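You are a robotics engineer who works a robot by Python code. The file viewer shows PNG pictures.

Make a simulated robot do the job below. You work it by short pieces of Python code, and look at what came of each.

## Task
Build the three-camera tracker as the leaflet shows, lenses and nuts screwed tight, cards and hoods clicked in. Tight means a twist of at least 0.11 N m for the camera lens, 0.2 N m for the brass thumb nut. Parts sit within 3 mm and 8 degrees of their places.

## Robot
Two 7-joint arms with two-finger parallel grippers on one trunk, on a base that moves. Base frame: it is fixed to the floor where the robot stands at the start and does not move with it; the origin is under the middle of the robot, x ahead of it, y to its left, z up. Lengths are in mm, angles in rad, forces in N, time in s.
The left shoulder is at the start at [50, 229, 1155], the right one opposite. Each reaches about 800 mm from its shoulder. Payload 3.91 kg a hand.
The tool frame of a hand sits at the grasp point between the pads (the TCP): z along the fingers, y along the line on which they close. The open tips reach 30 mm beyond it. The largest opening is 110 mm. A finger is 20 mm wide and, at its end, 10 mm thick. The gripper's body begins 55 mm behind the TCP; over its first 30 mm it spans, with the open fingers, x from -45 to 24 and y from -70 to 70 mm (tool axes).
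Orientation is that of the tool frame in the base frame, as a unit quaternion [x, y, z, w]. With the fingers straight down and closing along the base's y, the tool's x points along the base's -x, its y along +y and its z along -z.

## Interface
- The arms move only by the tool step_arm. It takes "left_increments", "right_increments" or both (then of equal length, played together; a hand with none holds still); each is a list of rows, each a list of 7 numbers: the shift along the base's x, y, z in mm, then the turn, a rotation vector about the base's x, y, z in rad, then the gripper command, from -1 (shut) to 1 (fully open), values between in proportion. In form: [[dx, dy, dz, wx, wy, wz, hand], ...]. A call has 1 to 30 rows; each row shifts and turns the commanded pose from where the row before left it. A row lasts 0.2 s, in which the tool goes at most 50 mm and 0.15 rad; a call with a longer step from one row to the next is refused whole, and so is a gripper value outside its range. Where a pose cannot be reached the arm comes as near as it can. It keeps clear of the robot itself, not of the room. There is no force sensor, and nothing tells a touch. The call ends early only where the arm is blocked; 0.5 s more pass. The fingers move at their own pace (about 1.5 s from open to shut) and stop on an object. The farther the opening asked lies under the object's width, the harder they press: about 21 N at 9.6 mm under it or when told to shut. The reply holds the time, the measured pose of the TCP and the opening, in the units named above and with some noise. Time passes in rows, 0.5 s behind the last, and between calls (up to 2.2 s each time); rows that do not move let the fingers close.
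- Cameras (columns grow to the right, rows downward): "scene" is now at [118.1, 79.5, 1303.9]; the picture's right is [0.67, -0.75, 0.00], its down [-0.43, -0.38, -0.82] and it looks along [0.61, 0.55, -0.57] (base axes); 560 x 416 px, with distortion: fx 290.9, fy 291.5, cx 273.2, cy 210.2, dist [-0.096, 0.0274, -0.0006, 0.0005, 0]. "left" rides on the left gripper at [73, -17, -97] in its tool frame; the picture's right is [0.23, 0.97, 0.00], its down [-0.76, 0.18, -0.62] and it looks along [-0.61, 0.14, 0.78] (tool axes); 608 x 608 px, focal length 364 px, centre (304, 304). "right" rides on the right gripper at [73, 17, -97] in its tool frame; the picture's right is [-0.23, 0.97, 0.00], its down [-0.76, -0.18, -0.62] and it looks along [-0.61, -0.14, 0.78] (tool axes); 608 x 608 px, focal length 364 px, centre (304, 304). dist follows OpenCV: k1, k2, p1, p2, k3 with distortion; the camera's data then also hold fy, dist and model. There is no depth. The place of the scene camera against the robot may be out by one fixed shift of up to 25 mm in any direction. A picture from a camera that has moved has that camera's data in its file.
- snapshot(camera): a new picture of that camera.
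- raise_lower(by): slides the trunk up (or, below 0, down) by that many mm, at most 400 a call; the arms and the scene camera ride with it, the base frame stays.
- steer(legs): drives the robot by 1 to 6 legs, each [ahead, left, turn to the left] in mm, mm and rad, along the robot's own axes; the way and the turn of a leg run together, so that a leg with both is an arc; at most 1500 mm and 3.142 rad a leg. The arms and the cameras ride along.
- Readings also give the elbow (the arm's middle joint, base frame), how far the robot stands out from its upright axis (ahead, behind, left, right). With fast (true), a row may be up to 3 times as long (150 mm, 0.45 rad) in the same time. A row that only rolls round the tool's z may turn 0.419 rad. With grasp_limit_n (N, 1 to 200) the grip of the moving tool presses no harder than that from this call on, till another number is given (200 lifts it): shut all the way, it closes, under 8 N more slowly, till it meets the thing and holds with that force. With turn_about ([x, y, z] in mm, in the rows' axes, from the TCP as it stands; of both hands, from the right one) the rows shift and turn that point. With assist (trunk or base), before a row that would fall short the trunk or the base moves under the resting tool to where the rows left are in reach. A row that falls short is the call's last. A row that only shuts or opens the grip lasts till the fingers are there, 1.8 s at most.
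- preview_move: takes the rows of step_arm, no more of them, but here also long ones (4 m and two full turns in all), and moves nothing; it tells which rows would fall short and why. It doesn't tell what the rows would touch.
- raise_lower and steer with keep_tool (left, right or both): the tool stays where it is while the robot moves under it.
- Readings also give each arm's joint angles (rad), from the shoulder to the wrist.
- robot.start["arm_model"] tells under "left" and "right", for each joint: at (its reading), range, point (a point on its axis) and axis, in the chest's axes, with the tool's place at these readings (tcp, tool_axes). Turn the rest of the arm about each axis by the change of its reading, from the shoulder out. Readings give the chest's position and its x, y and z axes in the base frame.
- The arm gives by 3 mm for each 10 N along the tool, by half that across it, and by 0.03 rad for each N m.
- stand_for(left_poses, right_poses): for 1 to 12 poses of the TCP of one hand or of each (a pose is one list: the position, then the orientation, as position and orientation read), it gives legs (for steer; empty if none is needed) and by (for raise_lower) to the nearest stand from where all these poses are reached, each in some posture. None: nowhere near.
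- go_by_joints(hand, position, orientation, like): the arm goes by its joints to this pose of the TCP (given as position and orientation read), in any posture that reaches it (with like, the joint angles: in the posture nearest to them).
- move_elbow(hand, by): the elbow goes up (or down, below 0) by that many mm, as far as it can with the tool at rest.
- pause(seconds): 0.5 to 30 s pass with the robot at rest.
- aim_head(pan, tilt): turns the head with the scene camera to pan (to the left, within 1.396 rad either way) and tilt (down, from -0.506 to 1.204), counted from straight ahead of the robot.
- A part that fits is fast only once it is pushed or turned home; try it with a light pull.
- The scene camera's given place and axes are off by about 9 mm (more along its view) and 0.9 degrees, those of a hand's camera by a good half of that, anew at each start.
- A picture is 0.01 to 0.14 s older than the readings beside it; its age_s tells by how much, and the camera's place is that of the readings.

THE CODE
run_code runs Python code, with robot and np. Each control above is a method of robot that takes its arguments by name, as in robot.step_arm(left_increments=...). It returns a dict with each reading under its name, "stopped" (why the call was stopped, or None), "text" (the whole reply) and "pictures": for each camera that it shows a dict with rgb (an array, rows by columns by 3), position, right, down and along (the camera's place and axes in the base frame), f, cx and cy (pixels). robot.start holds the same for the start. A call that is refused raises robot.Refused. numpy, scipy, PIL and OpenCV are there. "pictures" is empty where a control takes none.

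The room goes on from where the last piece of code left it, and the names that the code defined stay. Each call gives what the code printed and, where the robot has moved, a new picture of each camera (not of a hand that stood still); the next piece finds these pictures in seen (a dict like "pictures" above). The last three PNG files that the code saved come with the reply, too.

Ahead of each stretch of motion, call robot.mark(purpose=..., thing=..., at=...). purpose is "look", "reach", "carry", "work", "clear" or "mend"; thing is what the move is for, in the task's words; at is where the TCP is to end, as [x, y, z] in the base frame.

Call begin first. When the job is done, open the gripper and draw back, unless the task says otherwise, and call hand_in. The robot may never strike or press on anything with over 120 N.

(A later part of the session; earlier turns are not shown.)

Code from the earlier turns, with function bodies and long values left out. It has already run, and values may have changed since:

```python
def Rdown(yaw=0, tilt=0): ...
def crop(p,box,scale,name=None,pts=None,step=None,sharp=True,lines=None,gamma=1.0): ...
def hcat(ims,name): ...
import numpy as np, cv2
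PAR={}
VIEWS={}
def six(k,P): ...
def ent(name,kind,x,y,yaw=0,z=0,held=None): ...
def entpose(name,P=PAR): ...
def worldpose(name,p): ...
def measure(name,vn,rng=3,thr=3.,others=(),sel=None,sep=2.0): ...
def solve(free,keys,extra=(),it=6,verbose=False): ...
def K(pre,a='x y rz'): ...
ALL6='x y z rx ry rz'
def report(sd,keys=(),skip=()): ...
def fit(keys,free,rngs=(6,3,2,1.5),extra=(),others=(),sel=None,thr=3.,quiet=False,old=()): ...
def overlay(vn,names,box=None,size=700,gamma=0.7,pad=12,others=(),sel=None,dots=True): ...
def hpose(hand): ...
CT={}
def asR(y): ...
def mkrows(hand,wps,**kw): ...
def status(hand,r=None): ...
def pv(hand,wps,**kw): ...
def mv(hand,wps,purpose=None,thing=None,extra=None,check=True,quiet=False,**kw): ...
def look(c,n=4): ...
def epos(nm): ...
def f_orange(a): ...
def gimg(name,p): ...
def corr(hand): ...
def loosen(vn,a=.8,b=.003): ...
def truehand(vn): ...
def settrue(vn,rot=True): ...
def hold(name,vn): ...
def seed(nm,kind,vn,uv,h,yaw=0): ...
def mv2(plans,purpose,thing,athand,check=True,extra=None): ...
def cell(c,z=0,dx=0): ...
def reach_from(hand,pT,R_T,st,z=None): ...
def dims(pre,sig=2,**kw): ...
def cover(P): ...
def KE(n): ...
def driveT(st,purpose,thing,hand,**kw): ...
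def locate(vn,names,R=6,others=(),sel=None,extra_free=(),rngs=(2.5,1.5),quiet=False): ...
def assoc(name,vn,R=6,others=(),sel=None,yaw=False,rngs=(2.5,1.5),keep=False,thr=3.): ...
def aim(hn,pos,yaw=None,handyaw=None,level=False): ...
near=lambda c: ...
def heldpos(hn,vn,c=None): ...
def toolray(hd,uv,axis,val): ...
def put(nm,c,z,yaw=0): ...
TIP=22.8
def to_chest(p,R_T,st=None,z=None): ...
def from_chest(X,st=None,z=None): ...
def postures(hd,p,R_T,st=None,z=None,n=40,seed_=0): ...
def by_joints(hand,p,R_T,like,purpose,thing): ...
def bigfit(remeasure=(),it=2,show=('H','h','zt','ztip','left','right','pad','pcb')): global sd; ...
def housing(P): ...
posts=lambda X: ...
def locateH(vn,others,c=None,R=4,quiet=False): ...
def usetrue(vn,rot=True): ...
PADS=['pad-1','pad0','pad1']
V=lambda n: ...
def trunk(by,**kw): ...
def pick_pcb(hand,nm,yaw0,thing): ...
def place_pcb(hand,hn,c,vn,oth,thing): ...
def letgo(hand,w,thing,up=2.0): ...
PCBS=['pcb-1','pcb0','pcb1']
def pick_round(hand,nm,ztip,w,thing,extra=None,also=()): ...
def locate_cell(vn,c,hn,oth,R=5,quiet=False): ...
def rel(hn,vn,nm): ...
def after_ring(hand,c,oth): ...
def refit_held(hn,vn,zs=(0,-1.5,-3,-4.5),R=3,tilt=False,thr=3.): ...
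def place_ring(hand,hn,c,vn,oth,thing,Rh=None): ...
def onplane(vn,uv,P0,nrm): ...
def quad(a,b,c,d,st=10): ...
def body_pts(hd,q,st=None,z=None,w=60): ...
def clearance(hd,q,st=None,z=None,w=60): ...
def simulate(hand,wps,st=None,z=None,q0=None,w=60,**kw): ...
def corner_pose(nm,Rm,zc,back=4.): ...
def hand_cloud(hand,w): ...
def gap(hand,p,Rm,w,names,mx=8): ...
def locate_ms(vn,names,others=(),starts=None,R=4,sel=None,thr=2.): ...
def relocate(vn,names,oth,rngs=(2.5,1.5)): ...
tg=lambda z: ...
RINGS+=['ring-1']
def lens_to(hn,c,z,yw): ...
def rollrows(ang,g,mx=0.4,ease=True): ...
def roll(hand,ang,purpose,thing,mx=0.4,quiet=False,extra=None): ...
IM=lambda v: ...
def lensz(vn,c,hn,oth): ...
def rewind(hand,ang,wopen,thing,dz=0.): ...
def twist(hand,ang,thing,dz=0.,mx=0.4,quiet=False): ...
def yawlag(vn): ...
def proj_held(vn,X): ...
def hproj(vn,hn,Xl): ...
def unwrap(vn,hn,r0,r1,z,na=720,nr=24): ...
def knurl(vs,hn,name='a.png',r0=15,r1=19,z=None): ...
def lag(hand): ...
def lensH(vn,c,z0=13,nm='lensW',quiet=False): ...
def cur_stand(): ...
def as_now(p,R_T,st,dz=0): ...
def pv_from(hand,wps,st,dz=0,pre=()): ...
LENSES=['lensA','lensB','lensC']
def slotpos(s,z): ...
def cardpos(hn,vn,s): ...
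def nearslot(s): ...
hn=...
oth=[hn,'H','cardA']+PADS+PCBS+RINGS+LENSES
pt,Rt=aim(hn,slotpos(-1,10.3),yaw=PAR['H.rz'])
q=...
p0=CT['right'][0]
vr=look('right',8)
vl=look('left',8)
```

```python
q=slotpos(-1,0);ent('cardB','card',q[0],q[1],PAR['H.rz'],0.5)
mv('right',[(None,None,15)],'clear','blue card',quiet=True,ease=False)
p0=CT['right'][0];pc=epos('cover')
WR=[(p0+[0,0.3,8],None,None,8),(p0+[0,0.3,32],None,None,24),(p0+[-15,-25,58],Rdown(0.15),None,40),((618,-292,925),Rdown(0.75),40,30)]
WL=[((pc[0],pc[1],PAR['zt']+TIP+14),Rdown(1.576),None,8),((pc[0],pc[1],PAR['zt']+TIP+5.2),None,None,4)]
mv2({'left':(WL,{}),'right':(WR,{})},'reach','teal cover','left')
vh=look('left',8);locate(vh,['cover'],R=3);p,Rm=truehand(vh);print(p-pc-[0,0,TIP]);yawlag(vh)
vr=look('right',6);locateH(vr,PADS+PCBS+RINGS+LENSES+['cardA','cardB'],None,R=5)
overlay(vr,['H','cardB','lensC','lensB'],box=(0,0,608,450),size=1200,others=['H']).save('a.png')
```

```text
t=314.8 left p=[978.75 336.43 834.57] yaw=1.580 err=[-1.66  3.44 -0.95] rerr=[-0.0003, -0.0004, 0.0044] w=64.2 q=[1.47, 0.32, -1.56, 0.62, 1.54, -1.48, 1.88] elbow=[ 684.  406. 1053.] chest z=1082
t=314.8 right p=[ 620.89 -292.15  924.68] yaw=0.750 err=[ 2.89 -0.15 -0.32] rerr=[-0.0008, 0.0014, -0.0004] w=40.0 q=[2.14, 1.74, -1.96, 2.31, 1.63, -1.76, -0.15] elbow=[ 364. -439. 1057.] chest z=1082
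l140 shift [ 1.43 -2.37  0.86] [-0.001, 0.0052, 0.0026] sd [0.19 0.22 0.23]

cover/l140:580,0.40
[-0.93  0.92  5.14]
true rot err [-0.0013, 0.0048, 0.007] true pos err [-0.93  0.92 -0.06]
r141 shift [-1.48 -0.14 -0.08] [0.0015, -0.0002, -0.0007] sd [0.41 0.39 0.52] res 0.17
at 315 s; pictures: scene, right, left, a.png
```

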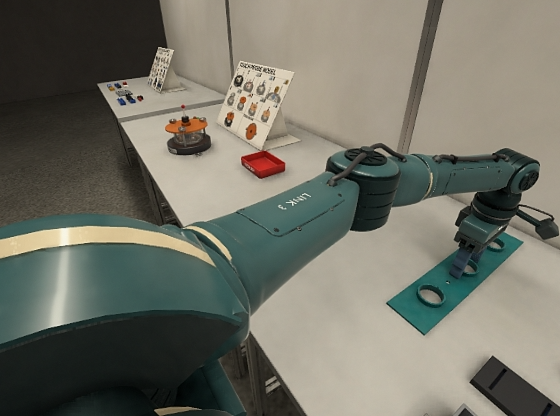

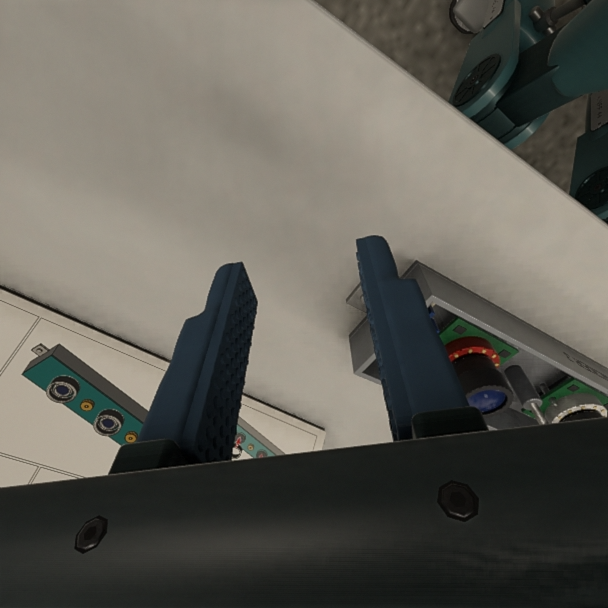

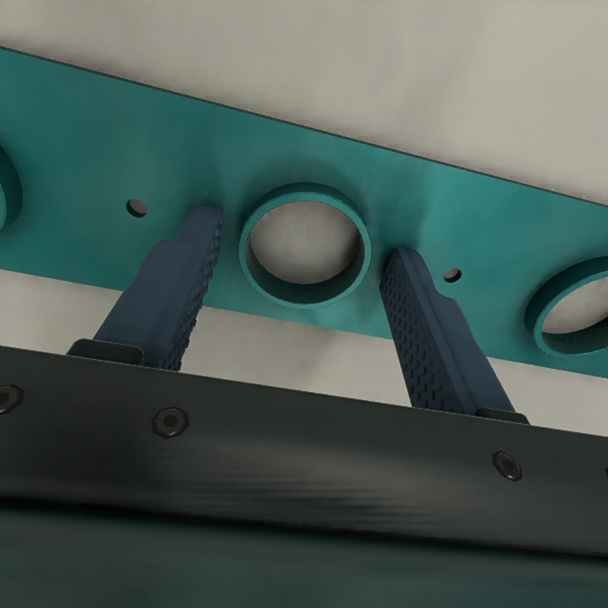

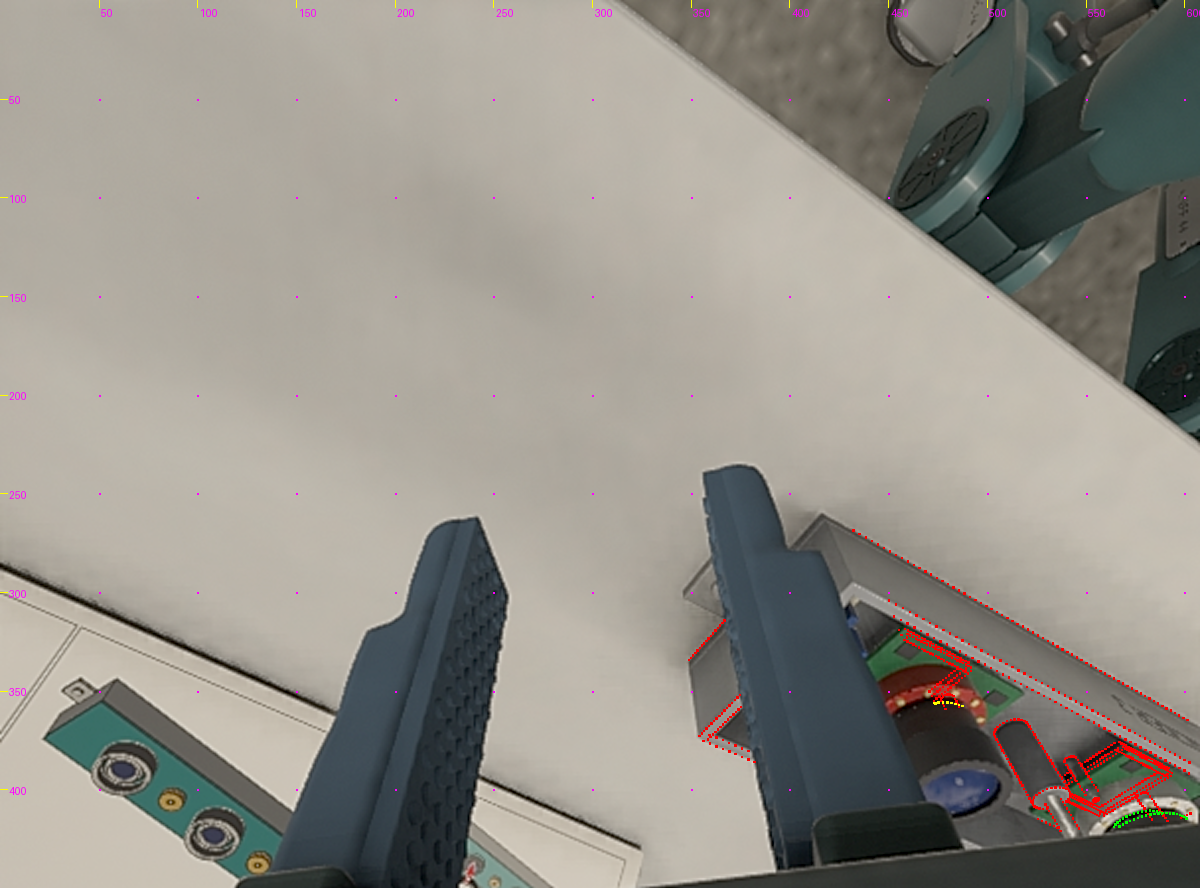

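```python
ks=[('cover','l139'),('cover',vh)];fr=K('cov','h W ri ro H hr')+K('l139',ALL6)+K(vh,ALL6)
for rg in(2,1.5,1.5):
    for k in ks: measure(*k,rg,3)
    sd=solve(fr,ks,it=3)
report({k:sd[k] for k in fr[:6]},ks);p,Rm=truehand(vh);print(p-pc-[0,0,TIP]);yawlag(vh)
usetrue(vh,False)
mv('left',[((pc[0],pc[1],PAR['zt']+TIP+PAR['cov.h']+1.0),None,56,3),(None,None,0)],'work','grip the teal cover by its middle collar',ease=False)
vg=look('left',8);locate(vg,['cover'],R=3);hn=hold('cover',vg);usetrue(vg,False);yawlag(vg)
overlay(vg,[hn],box=(0,0,608,400),size=1200).save('a.png')
```

```text
cov.h=3.91(0.14) cov.W=79.68(0.11) cov.ri=21.52(0.05) cov.ro=24.16(0.05) cov.H=13.43(0.14) cov.hr=3.56(0.11)
cover/l139:839,0.21 cover/l140:624,0.28
[-0.92  0.65  5.62]
true rot err [-0.0022, 0.0029, 0.005] true pos err [-0.92  0.65  0.42]
t=316.0 left p=[980.39 336.21 834.27] yaw=1.579 err=[-0.02  3.21 -0.97] rerr=[-0.0006, 0.0005, 0.0035] w=48.6 q=[1.47, 0.31, -1.56, 0.61, 1.54, -1.48, 1.87] elbow=[ 689.  403. 1046.] chest z=1082
l142 shift [ 0.55 -2.78  1.11] [-0.0024, 0.0018, 0.0007] sd [0.19 0.22 0.19]

cover/l142:669,0.17
coverh [-0.09, 0.235, -27.724, -0.002, -0.003, -0.004]
true rot err [-0.003, 0.0023, 0.0042] true pos err [0. 0. 0.]
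at 316 s; pictures: scene, left, a.png
```

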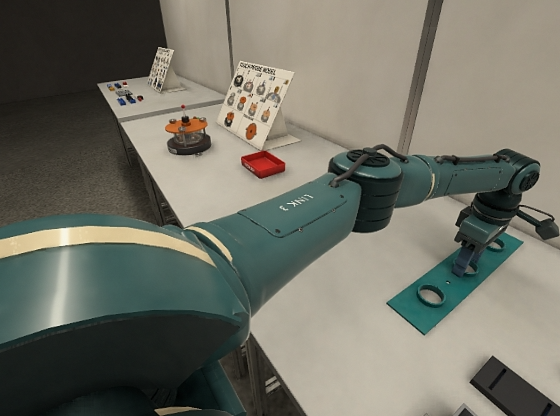

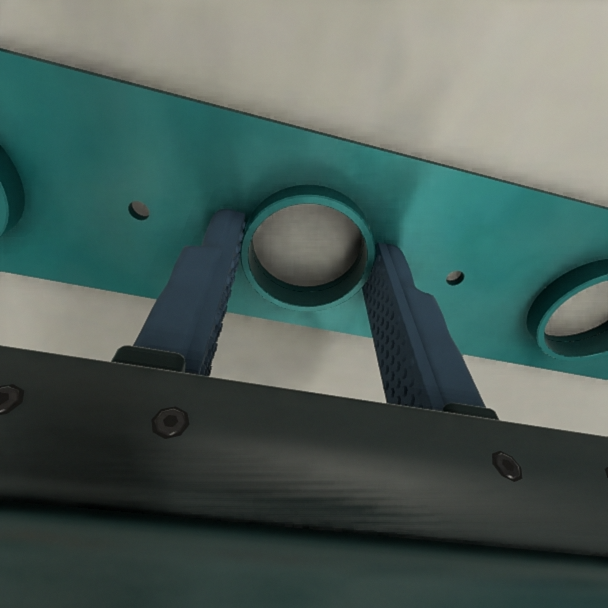

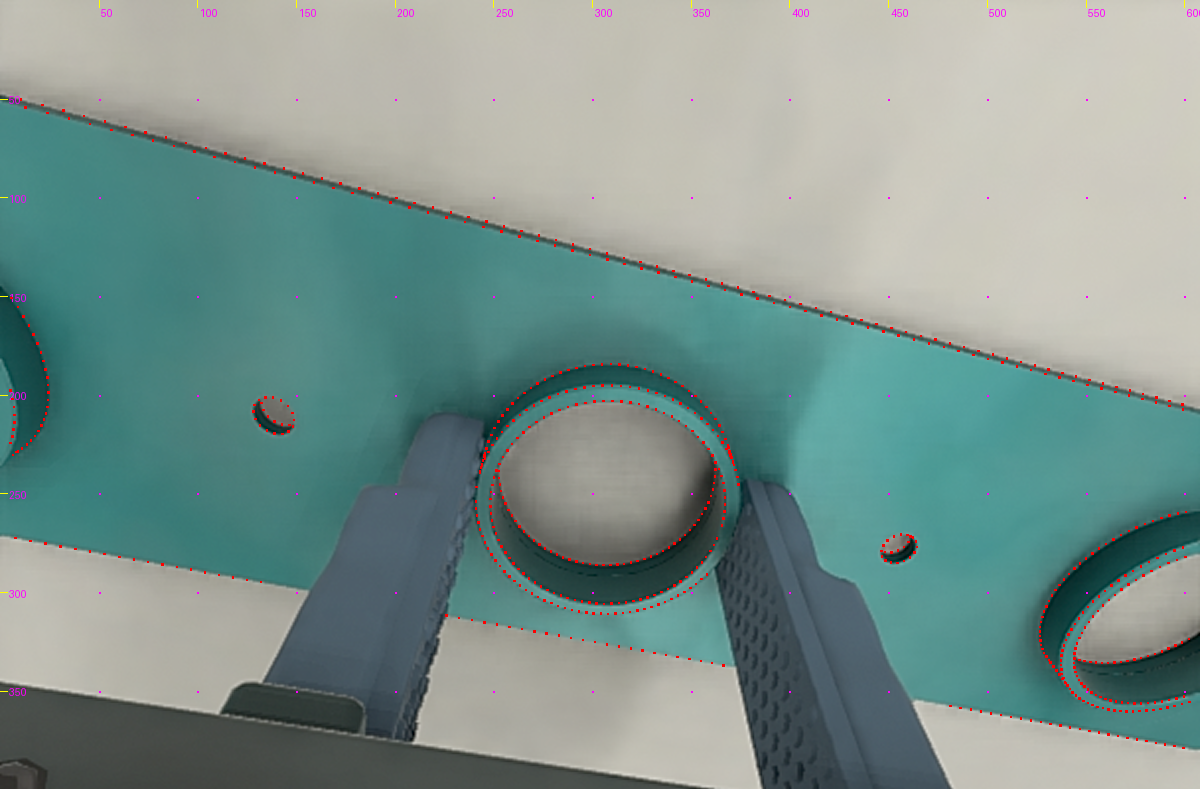

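```python
p0=CT['left'][0];sv=six(hn,PAR).copy()
mv('left',[(p0+[0,0,4],None,None,2),(p0+[0,0,20],None,None,6)],'carry','teal cover onto the housing',ease=False)
vl=look('left',6);fit([(hn,vl)],K(hn,ALL6),rngs=(4,2,1.5),quiet=True);print(six(hn,PAR)-sv,np.round(six(hn,PAR)[3:],4).tolist())
overlay(vl,[hn],box=(0,0,608,400),size=1000).save('a.png')
```

```text
t=317.3 left p=[981.44 336.16 854.33] yaw=1.580 err=[ 0.73  2.98 -0.92] rerr=[-0.0008, -0.0008, 0.0043] w=48.6 q=[1.5, 0.32, -1.55, 0.63, 1.54, -1.52, 1.88] elbow=[ 686.  408. 1063.] chest z=1082
[-0.   -0.04  0.03  0.    0.    0.  ] [-0.002, -0.0005, -0.0041]
at 317 s; pictures: scene, left, a.png
```

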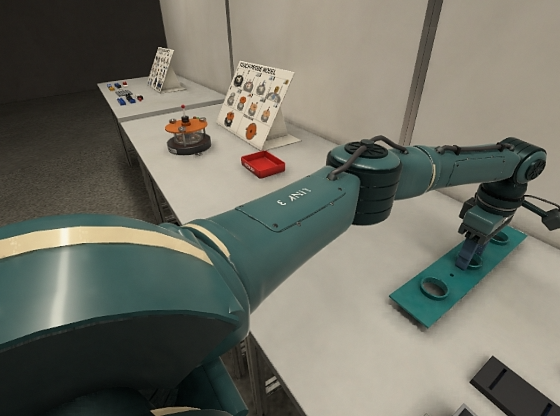

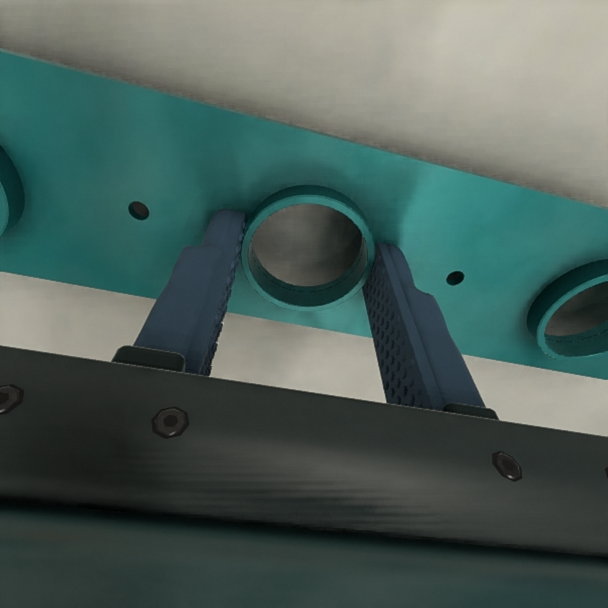

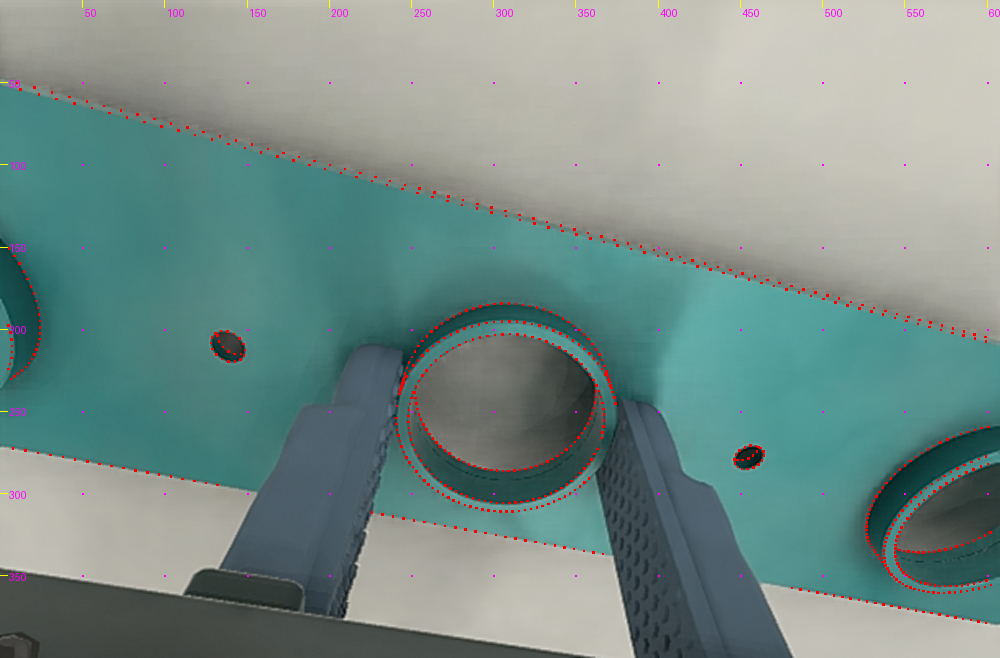

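```python
oth=[hn,'H','cardA','cardB']+PADS+PCBS+RINGS+LENSES
def cover_to(z,dyaw=0):
    o,Rh=entpose('H');return aim(hn,o+[0,0,z],yaw=PAR['H.rz']+dyaw)
pt,Rt=cover_to(69);p0=CT['left'][0]
W=[(p0+[-22,-18,45],Rdown(1.45),None,22),((850,215,918),Rdown(0.65),None,32),((725,70,920),Rdown(0.08),None,36),(pt+[6,6,12],Rt,None,28),(pt,Rt,None,8)]
mv('left',W,'carry','teal cover onto the housing',w=0.12)
vl=look('left',8);fit([(hn,vl)],K(hn,ALL6),rngs=(4,2,1.5),quiet=True);print(np.round(six(hn,PAR),4).tolist())
vr=look('right',6)
overlay(vl,['H','lensB','lensA','lensC'],box=(0,0,608,400),size=1200,others=oth).save('a.png')
```

```text
t=322.0 left p=[668.73  -0.72 901.64] yaw=0.002 err=[ 0.65  1.76 -2.58] rerr=[-0.0013, 0.0019, 0.0021] w=48.6 q=[1.58, -0.02, -1.56, 1.72, 1.59, -1.57, 1.74] elbow=[ 698.  299. 1092.] chest z=1086
[-0.2386, 0.1011, -27.4502, -0.0022, 0.0029, -0.0044]
at 322 s; pictures: scene, left, a.png
```

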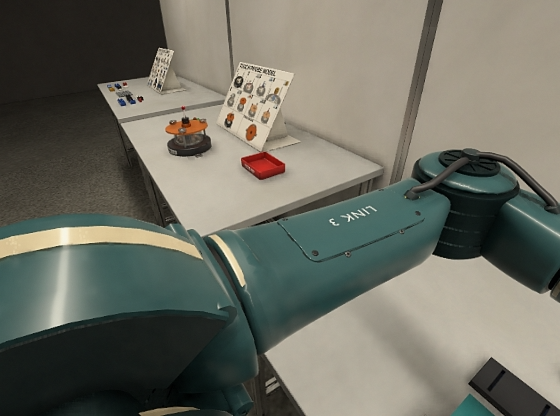

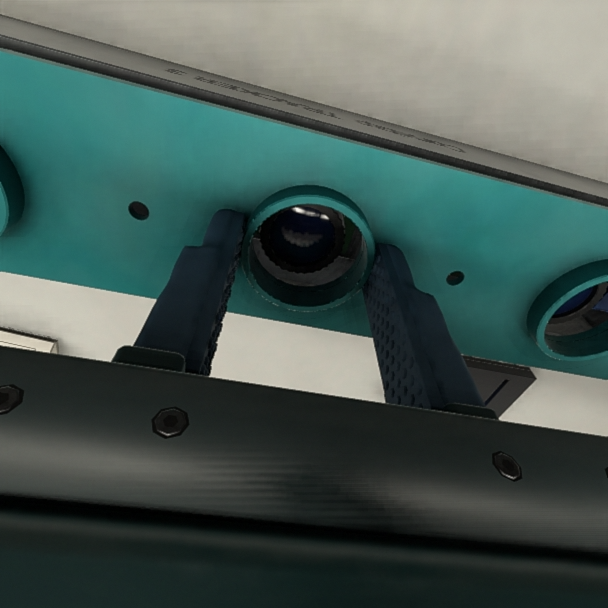

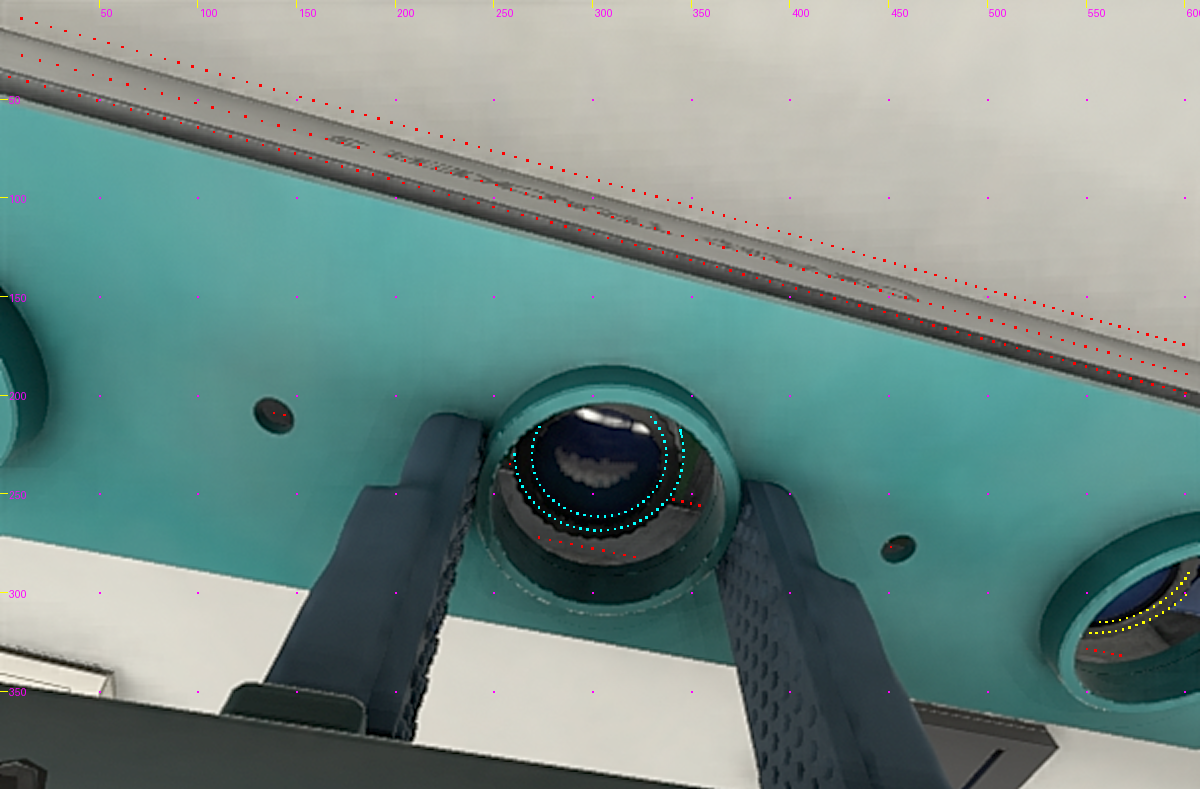

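```python
locate_ms(vl,['H','lensB','lensA'],oth,[(-2,0,0),(-2,-1,1),(-2.5,-1,0),(-1.5,-1,2)],R=0)
def coverpos(hn,vn):
    o,Rm=worldpose(hn,VIEWS[vn]);oh,Rh=entpose('H');q=(o-oh)@Rh;Rl=Rh.T@Rm;yw=np.arctan2(Rl[1,0],Rl[0,0])
    print('cover from housing',q,'yaw %.4f'%yw,'lean',np.round(Rl[:2,2],4).tolist());return q,yw
q,yw=coverpos(hn,vl)
overlay(vl,['H','lensB','lensA','lensC'],box=(0,0,608,400),size=1200,others=oth).save('a.png')
o,Rm=worldpose(hn,VIEWS[vl]);ent('coverW','cover',o[0],o[1],PAR['H.rz']+yw,o[2]-PAR['zt'])
for k in K(vr,ALL6): PAR[k]=PAR[k.replace(vr,'r141')]
overlay(vr,['H','coverW'],box=(330,230,608,450),size=1200,others=['coverW','H']+LENSES+PCBS+RINGS).save('b.png')
```

```text
start (-2, 0, 0) -> [-3.071, -0.8, 0.751, 0.004, -0.001, 0.001] score 250 res 0.10
  start (-2, -1, 1) -> [-3.071, -0.802, 0.751, 0.004, -0.001, 0.001] score 250 res 0.10
  start (-2.5, -1, 0) -> [-3.07, -0.805, 0.749, 0.004, -0.001, 0.001] score 250 res 0.10
  start (-1.5, -1, 2) -> [-3.072, -0.847, 0.743, 0.005, -0.001, 0.001] score 252 res 0.10
cover from housing [-2.51  1.46 67.57] yaw 0.0033 lean [0.0036, -0.0011]
at 322 s; pictures: a.png, b.png
```

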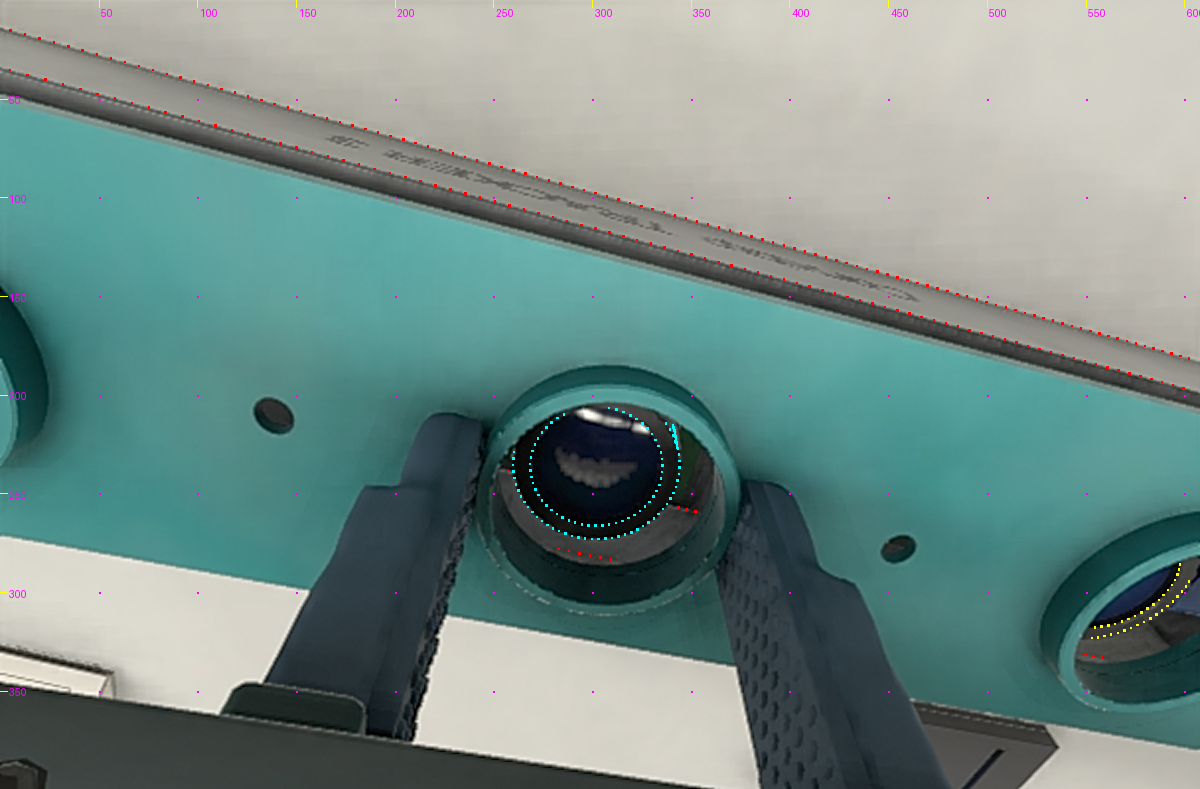

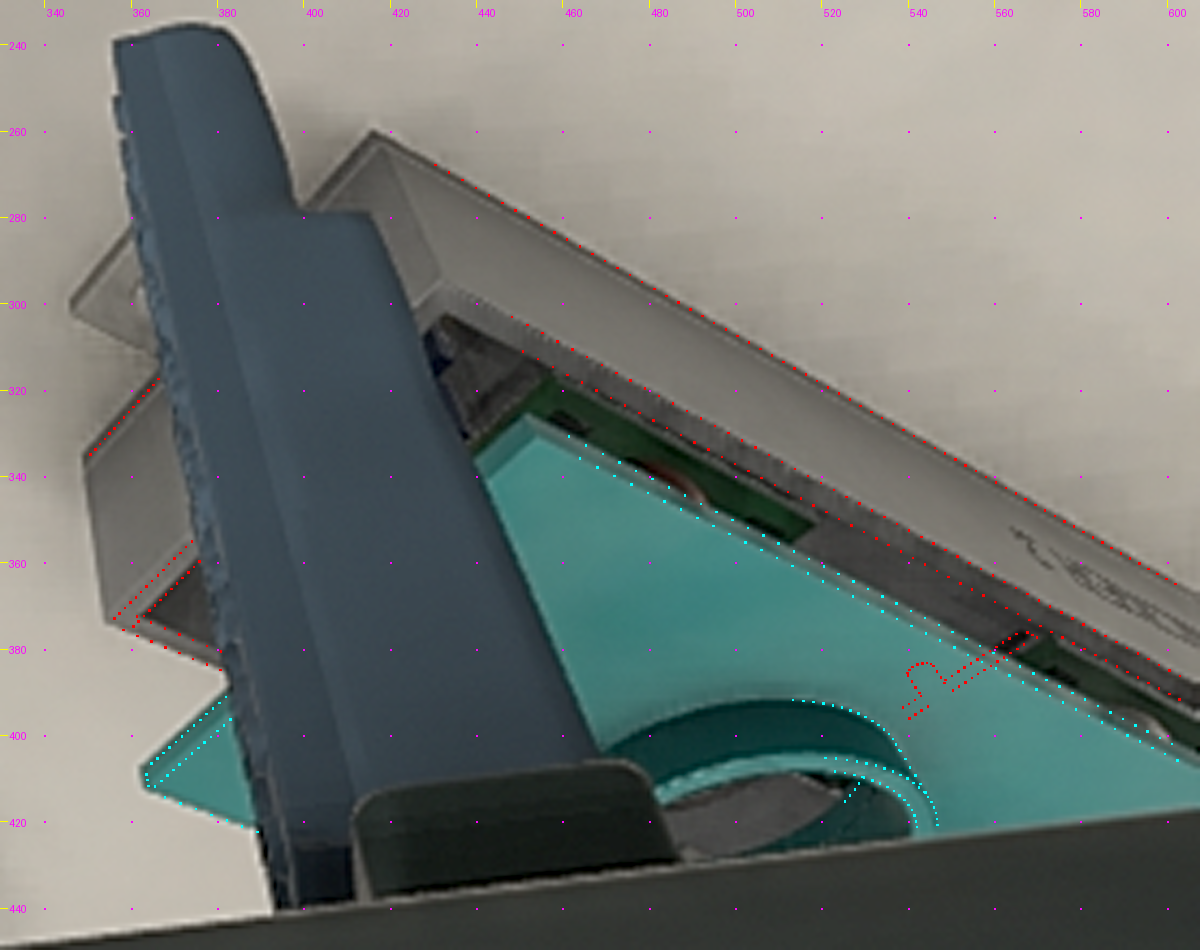

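```python
usetrue(vl,False)
p1,Rt=cover_to(64.5,-0.001);p2,_=cover_to(58.6,-0.001)
mv('left',[(p1,Rt,None,3),(p2,Rt,None,3)],'carry','teal cover onto the housing',ease=False)
vl=look('left',8);s0=six('l%d'%(int(vl[1:])-2),PAR)[:3]
locate_ms(vl,['H','lensB','lensA'],oth,[(-2,0,0),(-1,-1,1),(-3,-1,0),(-1.5,-2,1)],R=0);q,yw=coverpos(hn,vl)
overlay(vl,['H','lensB','lensA','lensC'],box=(0,0,608,400),size=1200,others=oth).save('a.png')
hcat([crop(IM(vl),(118,190,160,232),14,gamma=0.6),crop(IM(vl),(434,257,476,299),14,gamma=0.6)],'b.png')
```

```text
t=323.2 left p=[669.79  -1.85 893.01] yaw=0.002 err=[ 1.56  0.54 -0.57] rerr=[-0.0008, 0.0025, 0.0028] w=48.6 q=[1.57, -0.03, -1.58, 1.7, 1.57, -1.56, 1.74] elbow=[ 694.  298. 1083.] chest z=1086
  start (-2, 0, 0) -> [-1.497, -0.913, 0.126, 0.003, 0.0, 0.002] score 233 res 0.10
  start (-1, -1, 1) -> [-1.496, -0.918, 0.128, 0.003, 0.0, 0.002] score 234 res 0.09
  start (-3, -1, 0) -> [-2.626, -0.773, 0.187, 0.002, -0.005, 0.0] score 165 res 0.34
  start (-1.5, -2, 1) -> [-1.495, -0.913, 0.128, 0.003, 0.0, 0.002] score 234 res 0.09
cover from housing [-0.07  0.12 58.2 ] yaw 0.0035 lean [0.0056, -0.0002]
at 323 s; pictures: scene, left, a.png, b.png
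```

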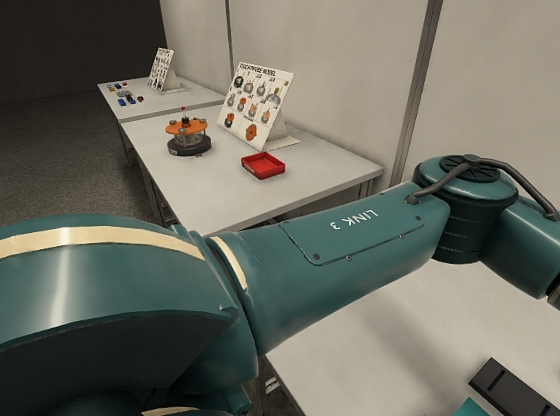

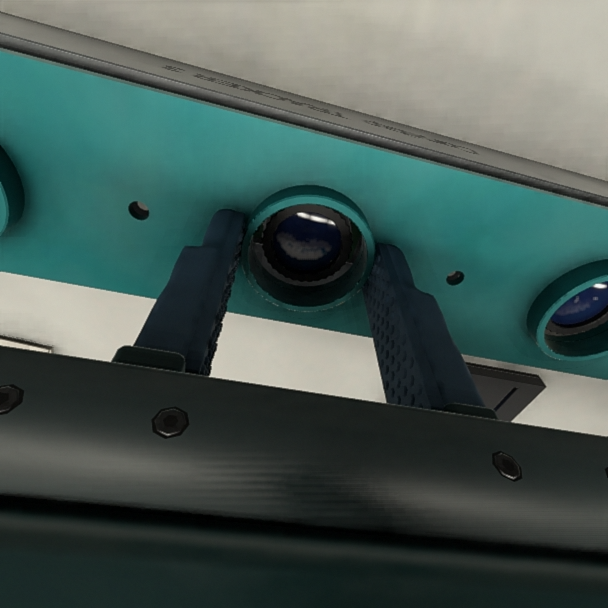

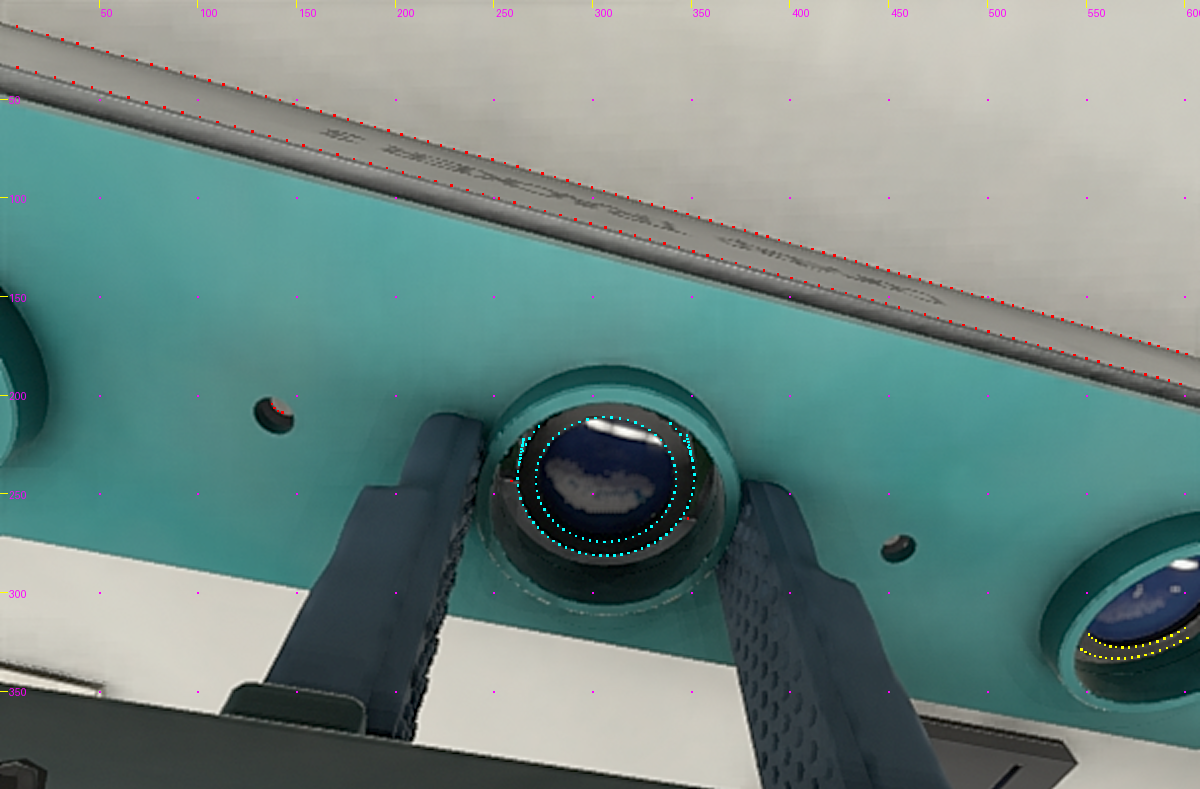

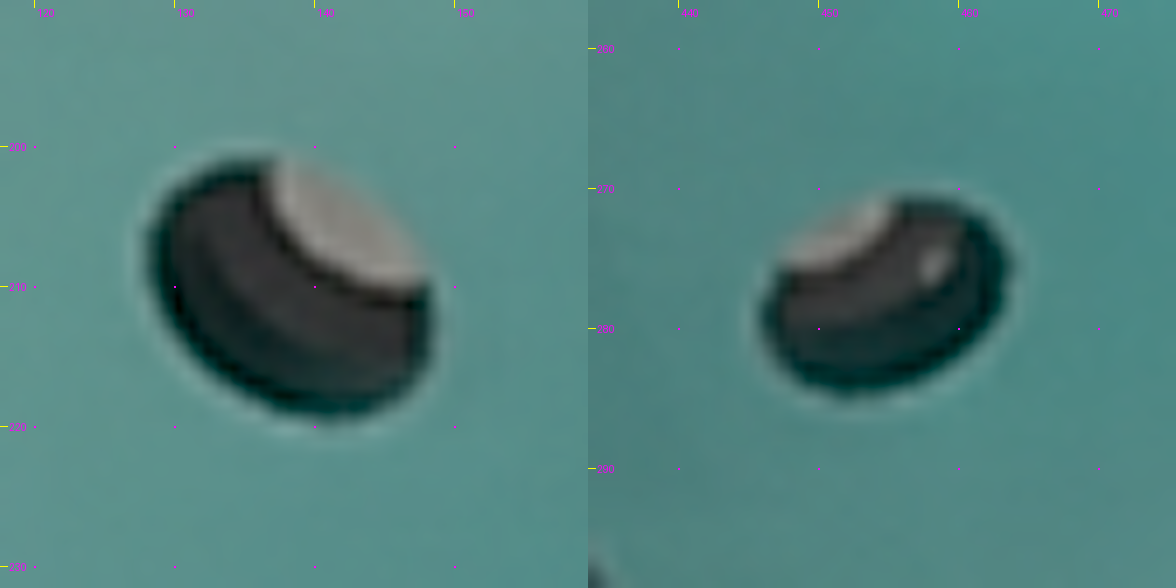

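```python
usetrue(vl,False)
p1,Rt=cover_to(52.5,-0.004)
z0=hpose('left')[0][2];zc=CT['left'][0][2]
mv('left',[(p1,Rt,None,1.6)],'carry','teal cover onto the housing',ease=False)
dz=hpose('left')[0][2]-z0;print('moved',dz,'asked',p1[2]-zc)
vl=look('left',6);locate_ms(vl,['H','lensB','lensA'],oth,[(-1.5,-1,0),(-0.5,-1,1),(-2.5,-1,0)],R=0);q,yw=coverpos(hn,vl)
hcat([crop(IM(vl),(118,190,160,232),12,gamma=0.6),crop(IM(vl),(434,257,476,299),12,gamma=0.6)],'b.png')
if q[2]<53.6 and dz<-4:
    p2,Rt=cover_to(37.9,-0.004)
    mv('left',[(p2,Rt,None,4)],'carry','teal cover onto the housing')
    vl=look('left',6);locate_ms(vl,['H','lensB','lensA'],oth,[(-1.5,-1,0),(-0.5,-1,1),(-2.5,-1,0)],R=0);q,yw=coverpos(hn,vl)
    vr=look('right',6);crop(IM(vr),(330,230,608,450),4,'c.png',gamma=0.7)
```

```text
t=324.2 left p=[670.52  -1.32 887.97] yaw=0.003 err=[2.29 1.07 0.5 ] rerr=[-0.0007, 0.0016, 0.0065] w=48.6 q=[1.56, -0.03, -1.59, 1.7, 1.56, -1.56, 1.74] elbow=[ 696.  300. 1084.] chest z=1086
moved -5.033288189869381 asked -5.695181714997261
  start (-1.5, -1, 0) -> [-2.192, -1.418, -0.25, 0.003, 0.0, 0.001] score 262 res 0.15
  start (-0.5, -1, 1) -> [2.079, -1.074, 5.128, -0.003, 0.022, 0.006] score 75 res 0.61
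  start (-2.5, -1, 0) -> [-2.192, -1.419, -0.25, 0.003, 0.0, 0.001] score 262 res 0.16
cover from housing [ 0.04  0.06 52.8 ] yaw 0.0031 lean [0.0045, -0.0002]
t=325.6 left p=[668.98  -2.42 873.58] yaw=0.004 err=[ 0.75 -0.03  0.7 ] rerr=[-0.0007, 0.0015, 0.0075] w=48.6 q=[1.54, -0.03, -1.61, 1.7, 1.54, -1.54, 1.74] elbow=[ 697.  296. 1074.] chest z=1086
  start (-1.5, -1, 0) -> [-1.499, -0.842, 0.615, 0.005, -0.002, -0.0] score 220 res 0.26
  start (-0.5, -1, 1) -> [-1.514, -0.852, 0.621, 0.005, -0.002, -0.0] score 220 res 0.27
  start (-2.5, -1, 0) -> [-1.409, -0.745, 0.56, 0.004, -0.001, -0.001] score 217 res 0.23
cover from housing [-0.59 -0.33 39.42] yaw 0.0032 lean [0.0028, -0.0018]
at 326 s; pictures: scene, left, b.png, c.png
```

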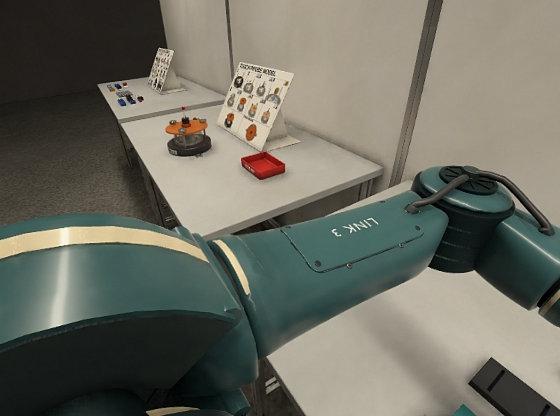

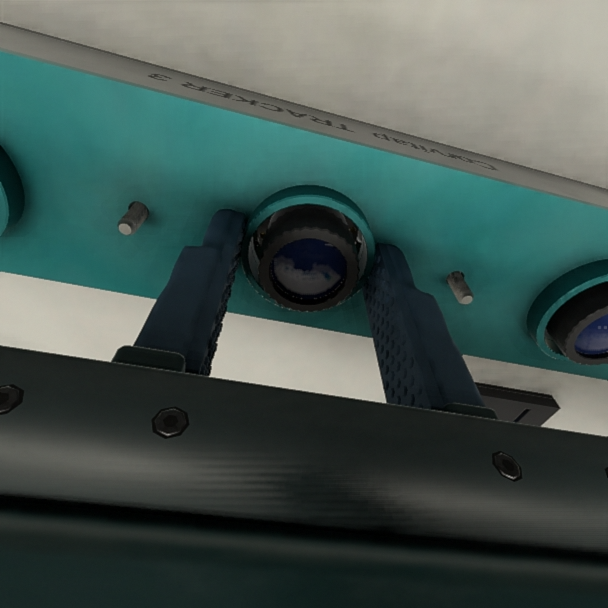

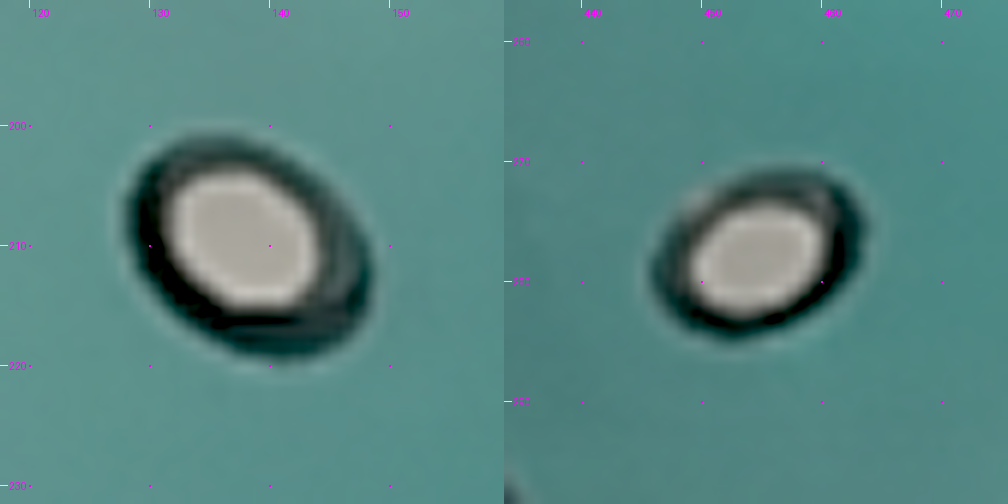

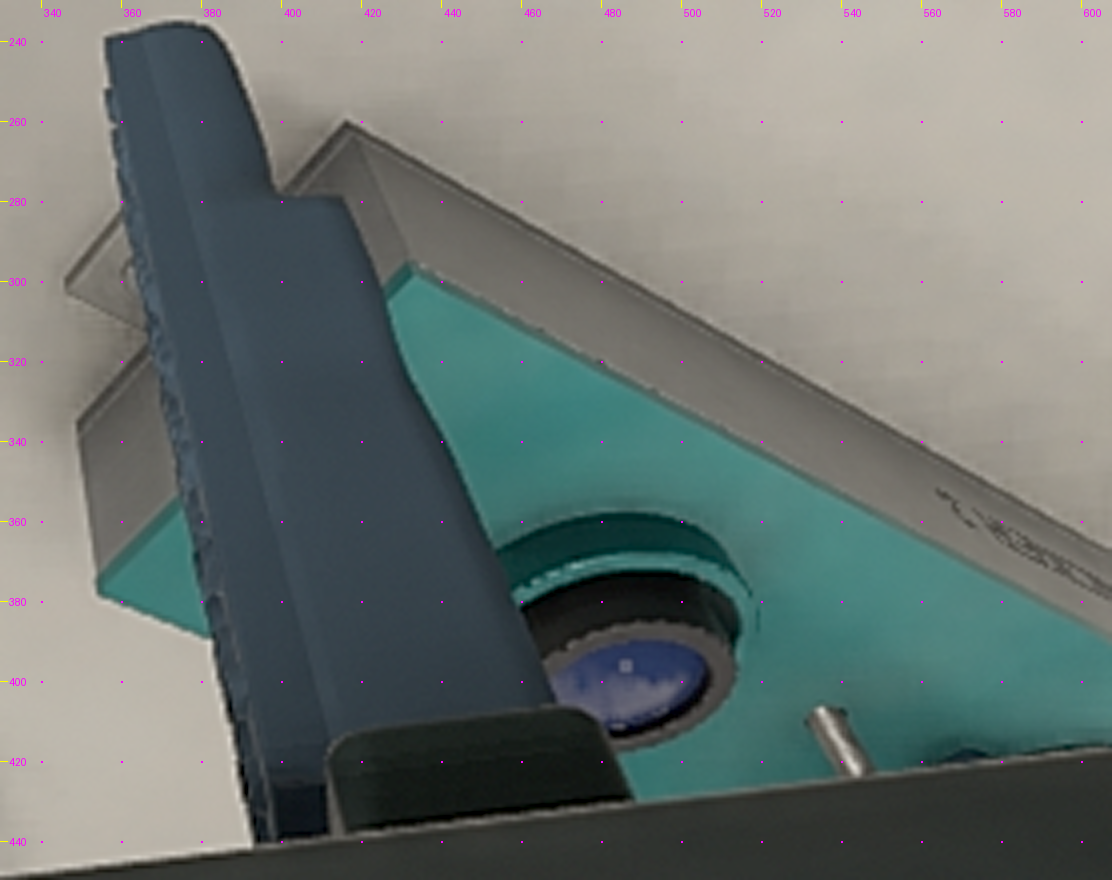

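```python
o,Rh=entpose('H');ent('cover','cover',o[0]-0.2,o[1]-0.1,PAR['H.rz']+0.002,39.0)
letgo('left',60,'teal cover',up=1.5)
p0=CT['left'][0];pn=epos('nutA');print(pn)
W=[(p0+[0,0,24],None,None,20),(p0+[25,12,45],Rdown(0.1),None,30),((pn[0]-45,pn[1]-22,900),Rdown(0.5),42,42),((pn[0],pn[1],PAR['zt']+TIP+24),Rdown(0.6),None,25)]
mv('left',W,'reach','brass thumb nut (near)')
vl=look('left',8);locate(vl,['nutA'],R=6);usetrue(vl,False);print(CT['left'][0]-epos('nutA')-[0,0,TIP])
print({k:round(float(PAR[k]),2) for k in PAR if k.startswith(('nut.','hood.'))})
overlay(vl,['nutA'],size=800).save('a.png')
```

```text
[899.51 116.27 807.53]
t=329.3 left p=[899.63 116.8  854.57] yaw=0.607 err=[0.12 0.53 0.25] rerr=[-0.0003, 0.0042, 0.007] w=41.8 q=[1.52, 0.1, -1.61, 0.99, 1.56, -1.5, 1.5] elbow=[ 697.  340. 1066.] chest z=1085
l150 shift [ 1.68 -1.2  -2.03] [-0.0046, 0.0002, -0.002] sd [0.39 0.39 0.35]

nutA/l150:84,0.49
[ 1.88 -1.22 21.96]
{'nut.r': 12.34, 'nut.h': 10.24, 'nut.ri': 3.0, 'hood.ro': 28.14, 'hood.ri': 25.31, 'hood.h': 22.64}
at 329 s; pictures: scene, left, a.png
```

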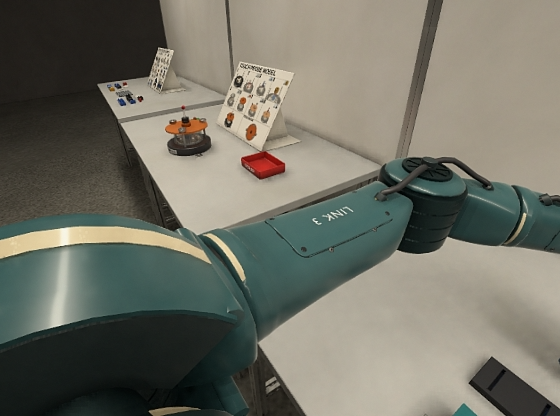

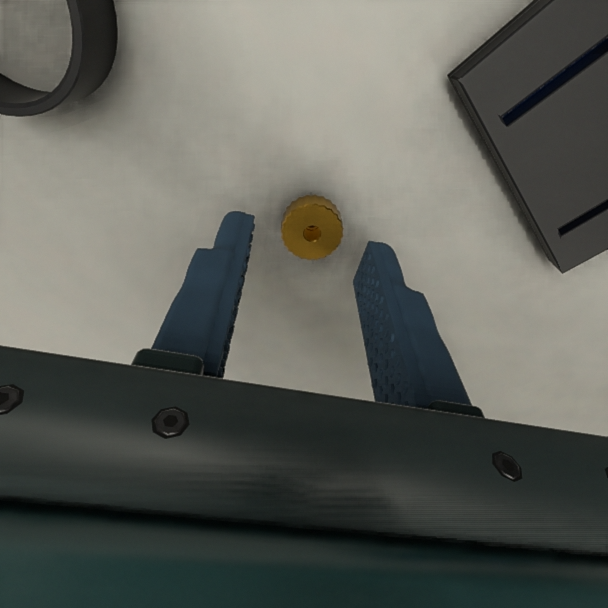

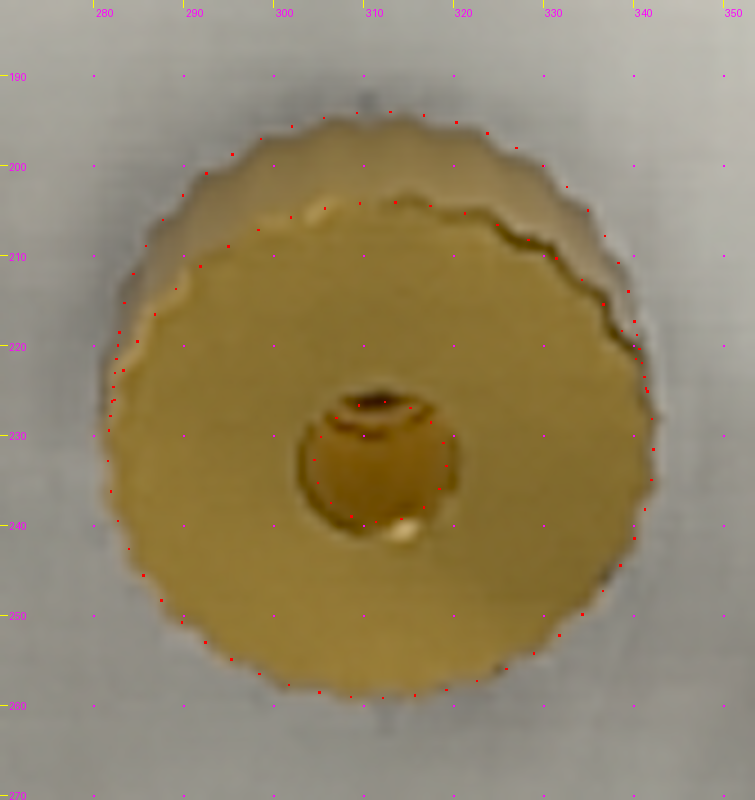

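```python
for k in K(vl,ALL6): PAR[k]=0
locate(vl,['cst','hoodB'],R=5,extra_free=K('hoodB','x y'))
assoc('nutA',vl,R=4,keep=True)
vs=[vl,'l105','l120','l123','r131'];ks=[('nutA',v) for v in vs]+[('cst',v) for v in vs]+[('hoodB',vl),('hoodB','r131')]
fr=K('nutA','x y')+K('nut','r h ri')+K('hoodB','x y')+K(vl,ALL6)+K('l105','x y z')
for rg in(3,2,1.5):
    for k in ks: measure(*k,rg,3,['cardA','cardB'][:0])
    sd=solve(fr,ks,it=3)
report({k:sd[k] for k in fr},ks);usetrue(vl,False);print(CT['left'][0]-epos('nutA')-[0,0,TIP])
overlay(vl,['nutA','cst','hoodB'],size=1100).save('a.png')
```

```text
l150 shift [ 0.31 -1.25  0.17] [-0.0013, -0.0045, -0.0008] sd [0.28 0.24 0.34]
hoodB.x=917.42(0.32) hoodB.y=1.58(0.19)
cst/l150:173,0.16 hoodB/l150:71,0.22
nutA.x=899.18(0.06) nutA.y=116.49(0.03) nut.r=12.57(0.03) nut.h=11.06(0.07) nut.ri=3.51(0.05) hoodB.x=916.92(0.08) hoodB.y=0.73(0.08)
nutA/l150:90,0.43 nutA/l105:72,0.59 nutA/l120:33,0.21 nutA/l123:88,0.33 nutA/r131:83,0.36 cst/l150:173,0.19 cst/l105:89,0.11 cst/l120:249,0.14 cst/l123:229,0.18 cst/r131:259,0.14 hoodB/l150:70,0.19 hoodB/r131:68,0.10
[ 1.27 -1.97 24.44]
at 329 s; pictures: a.png
```

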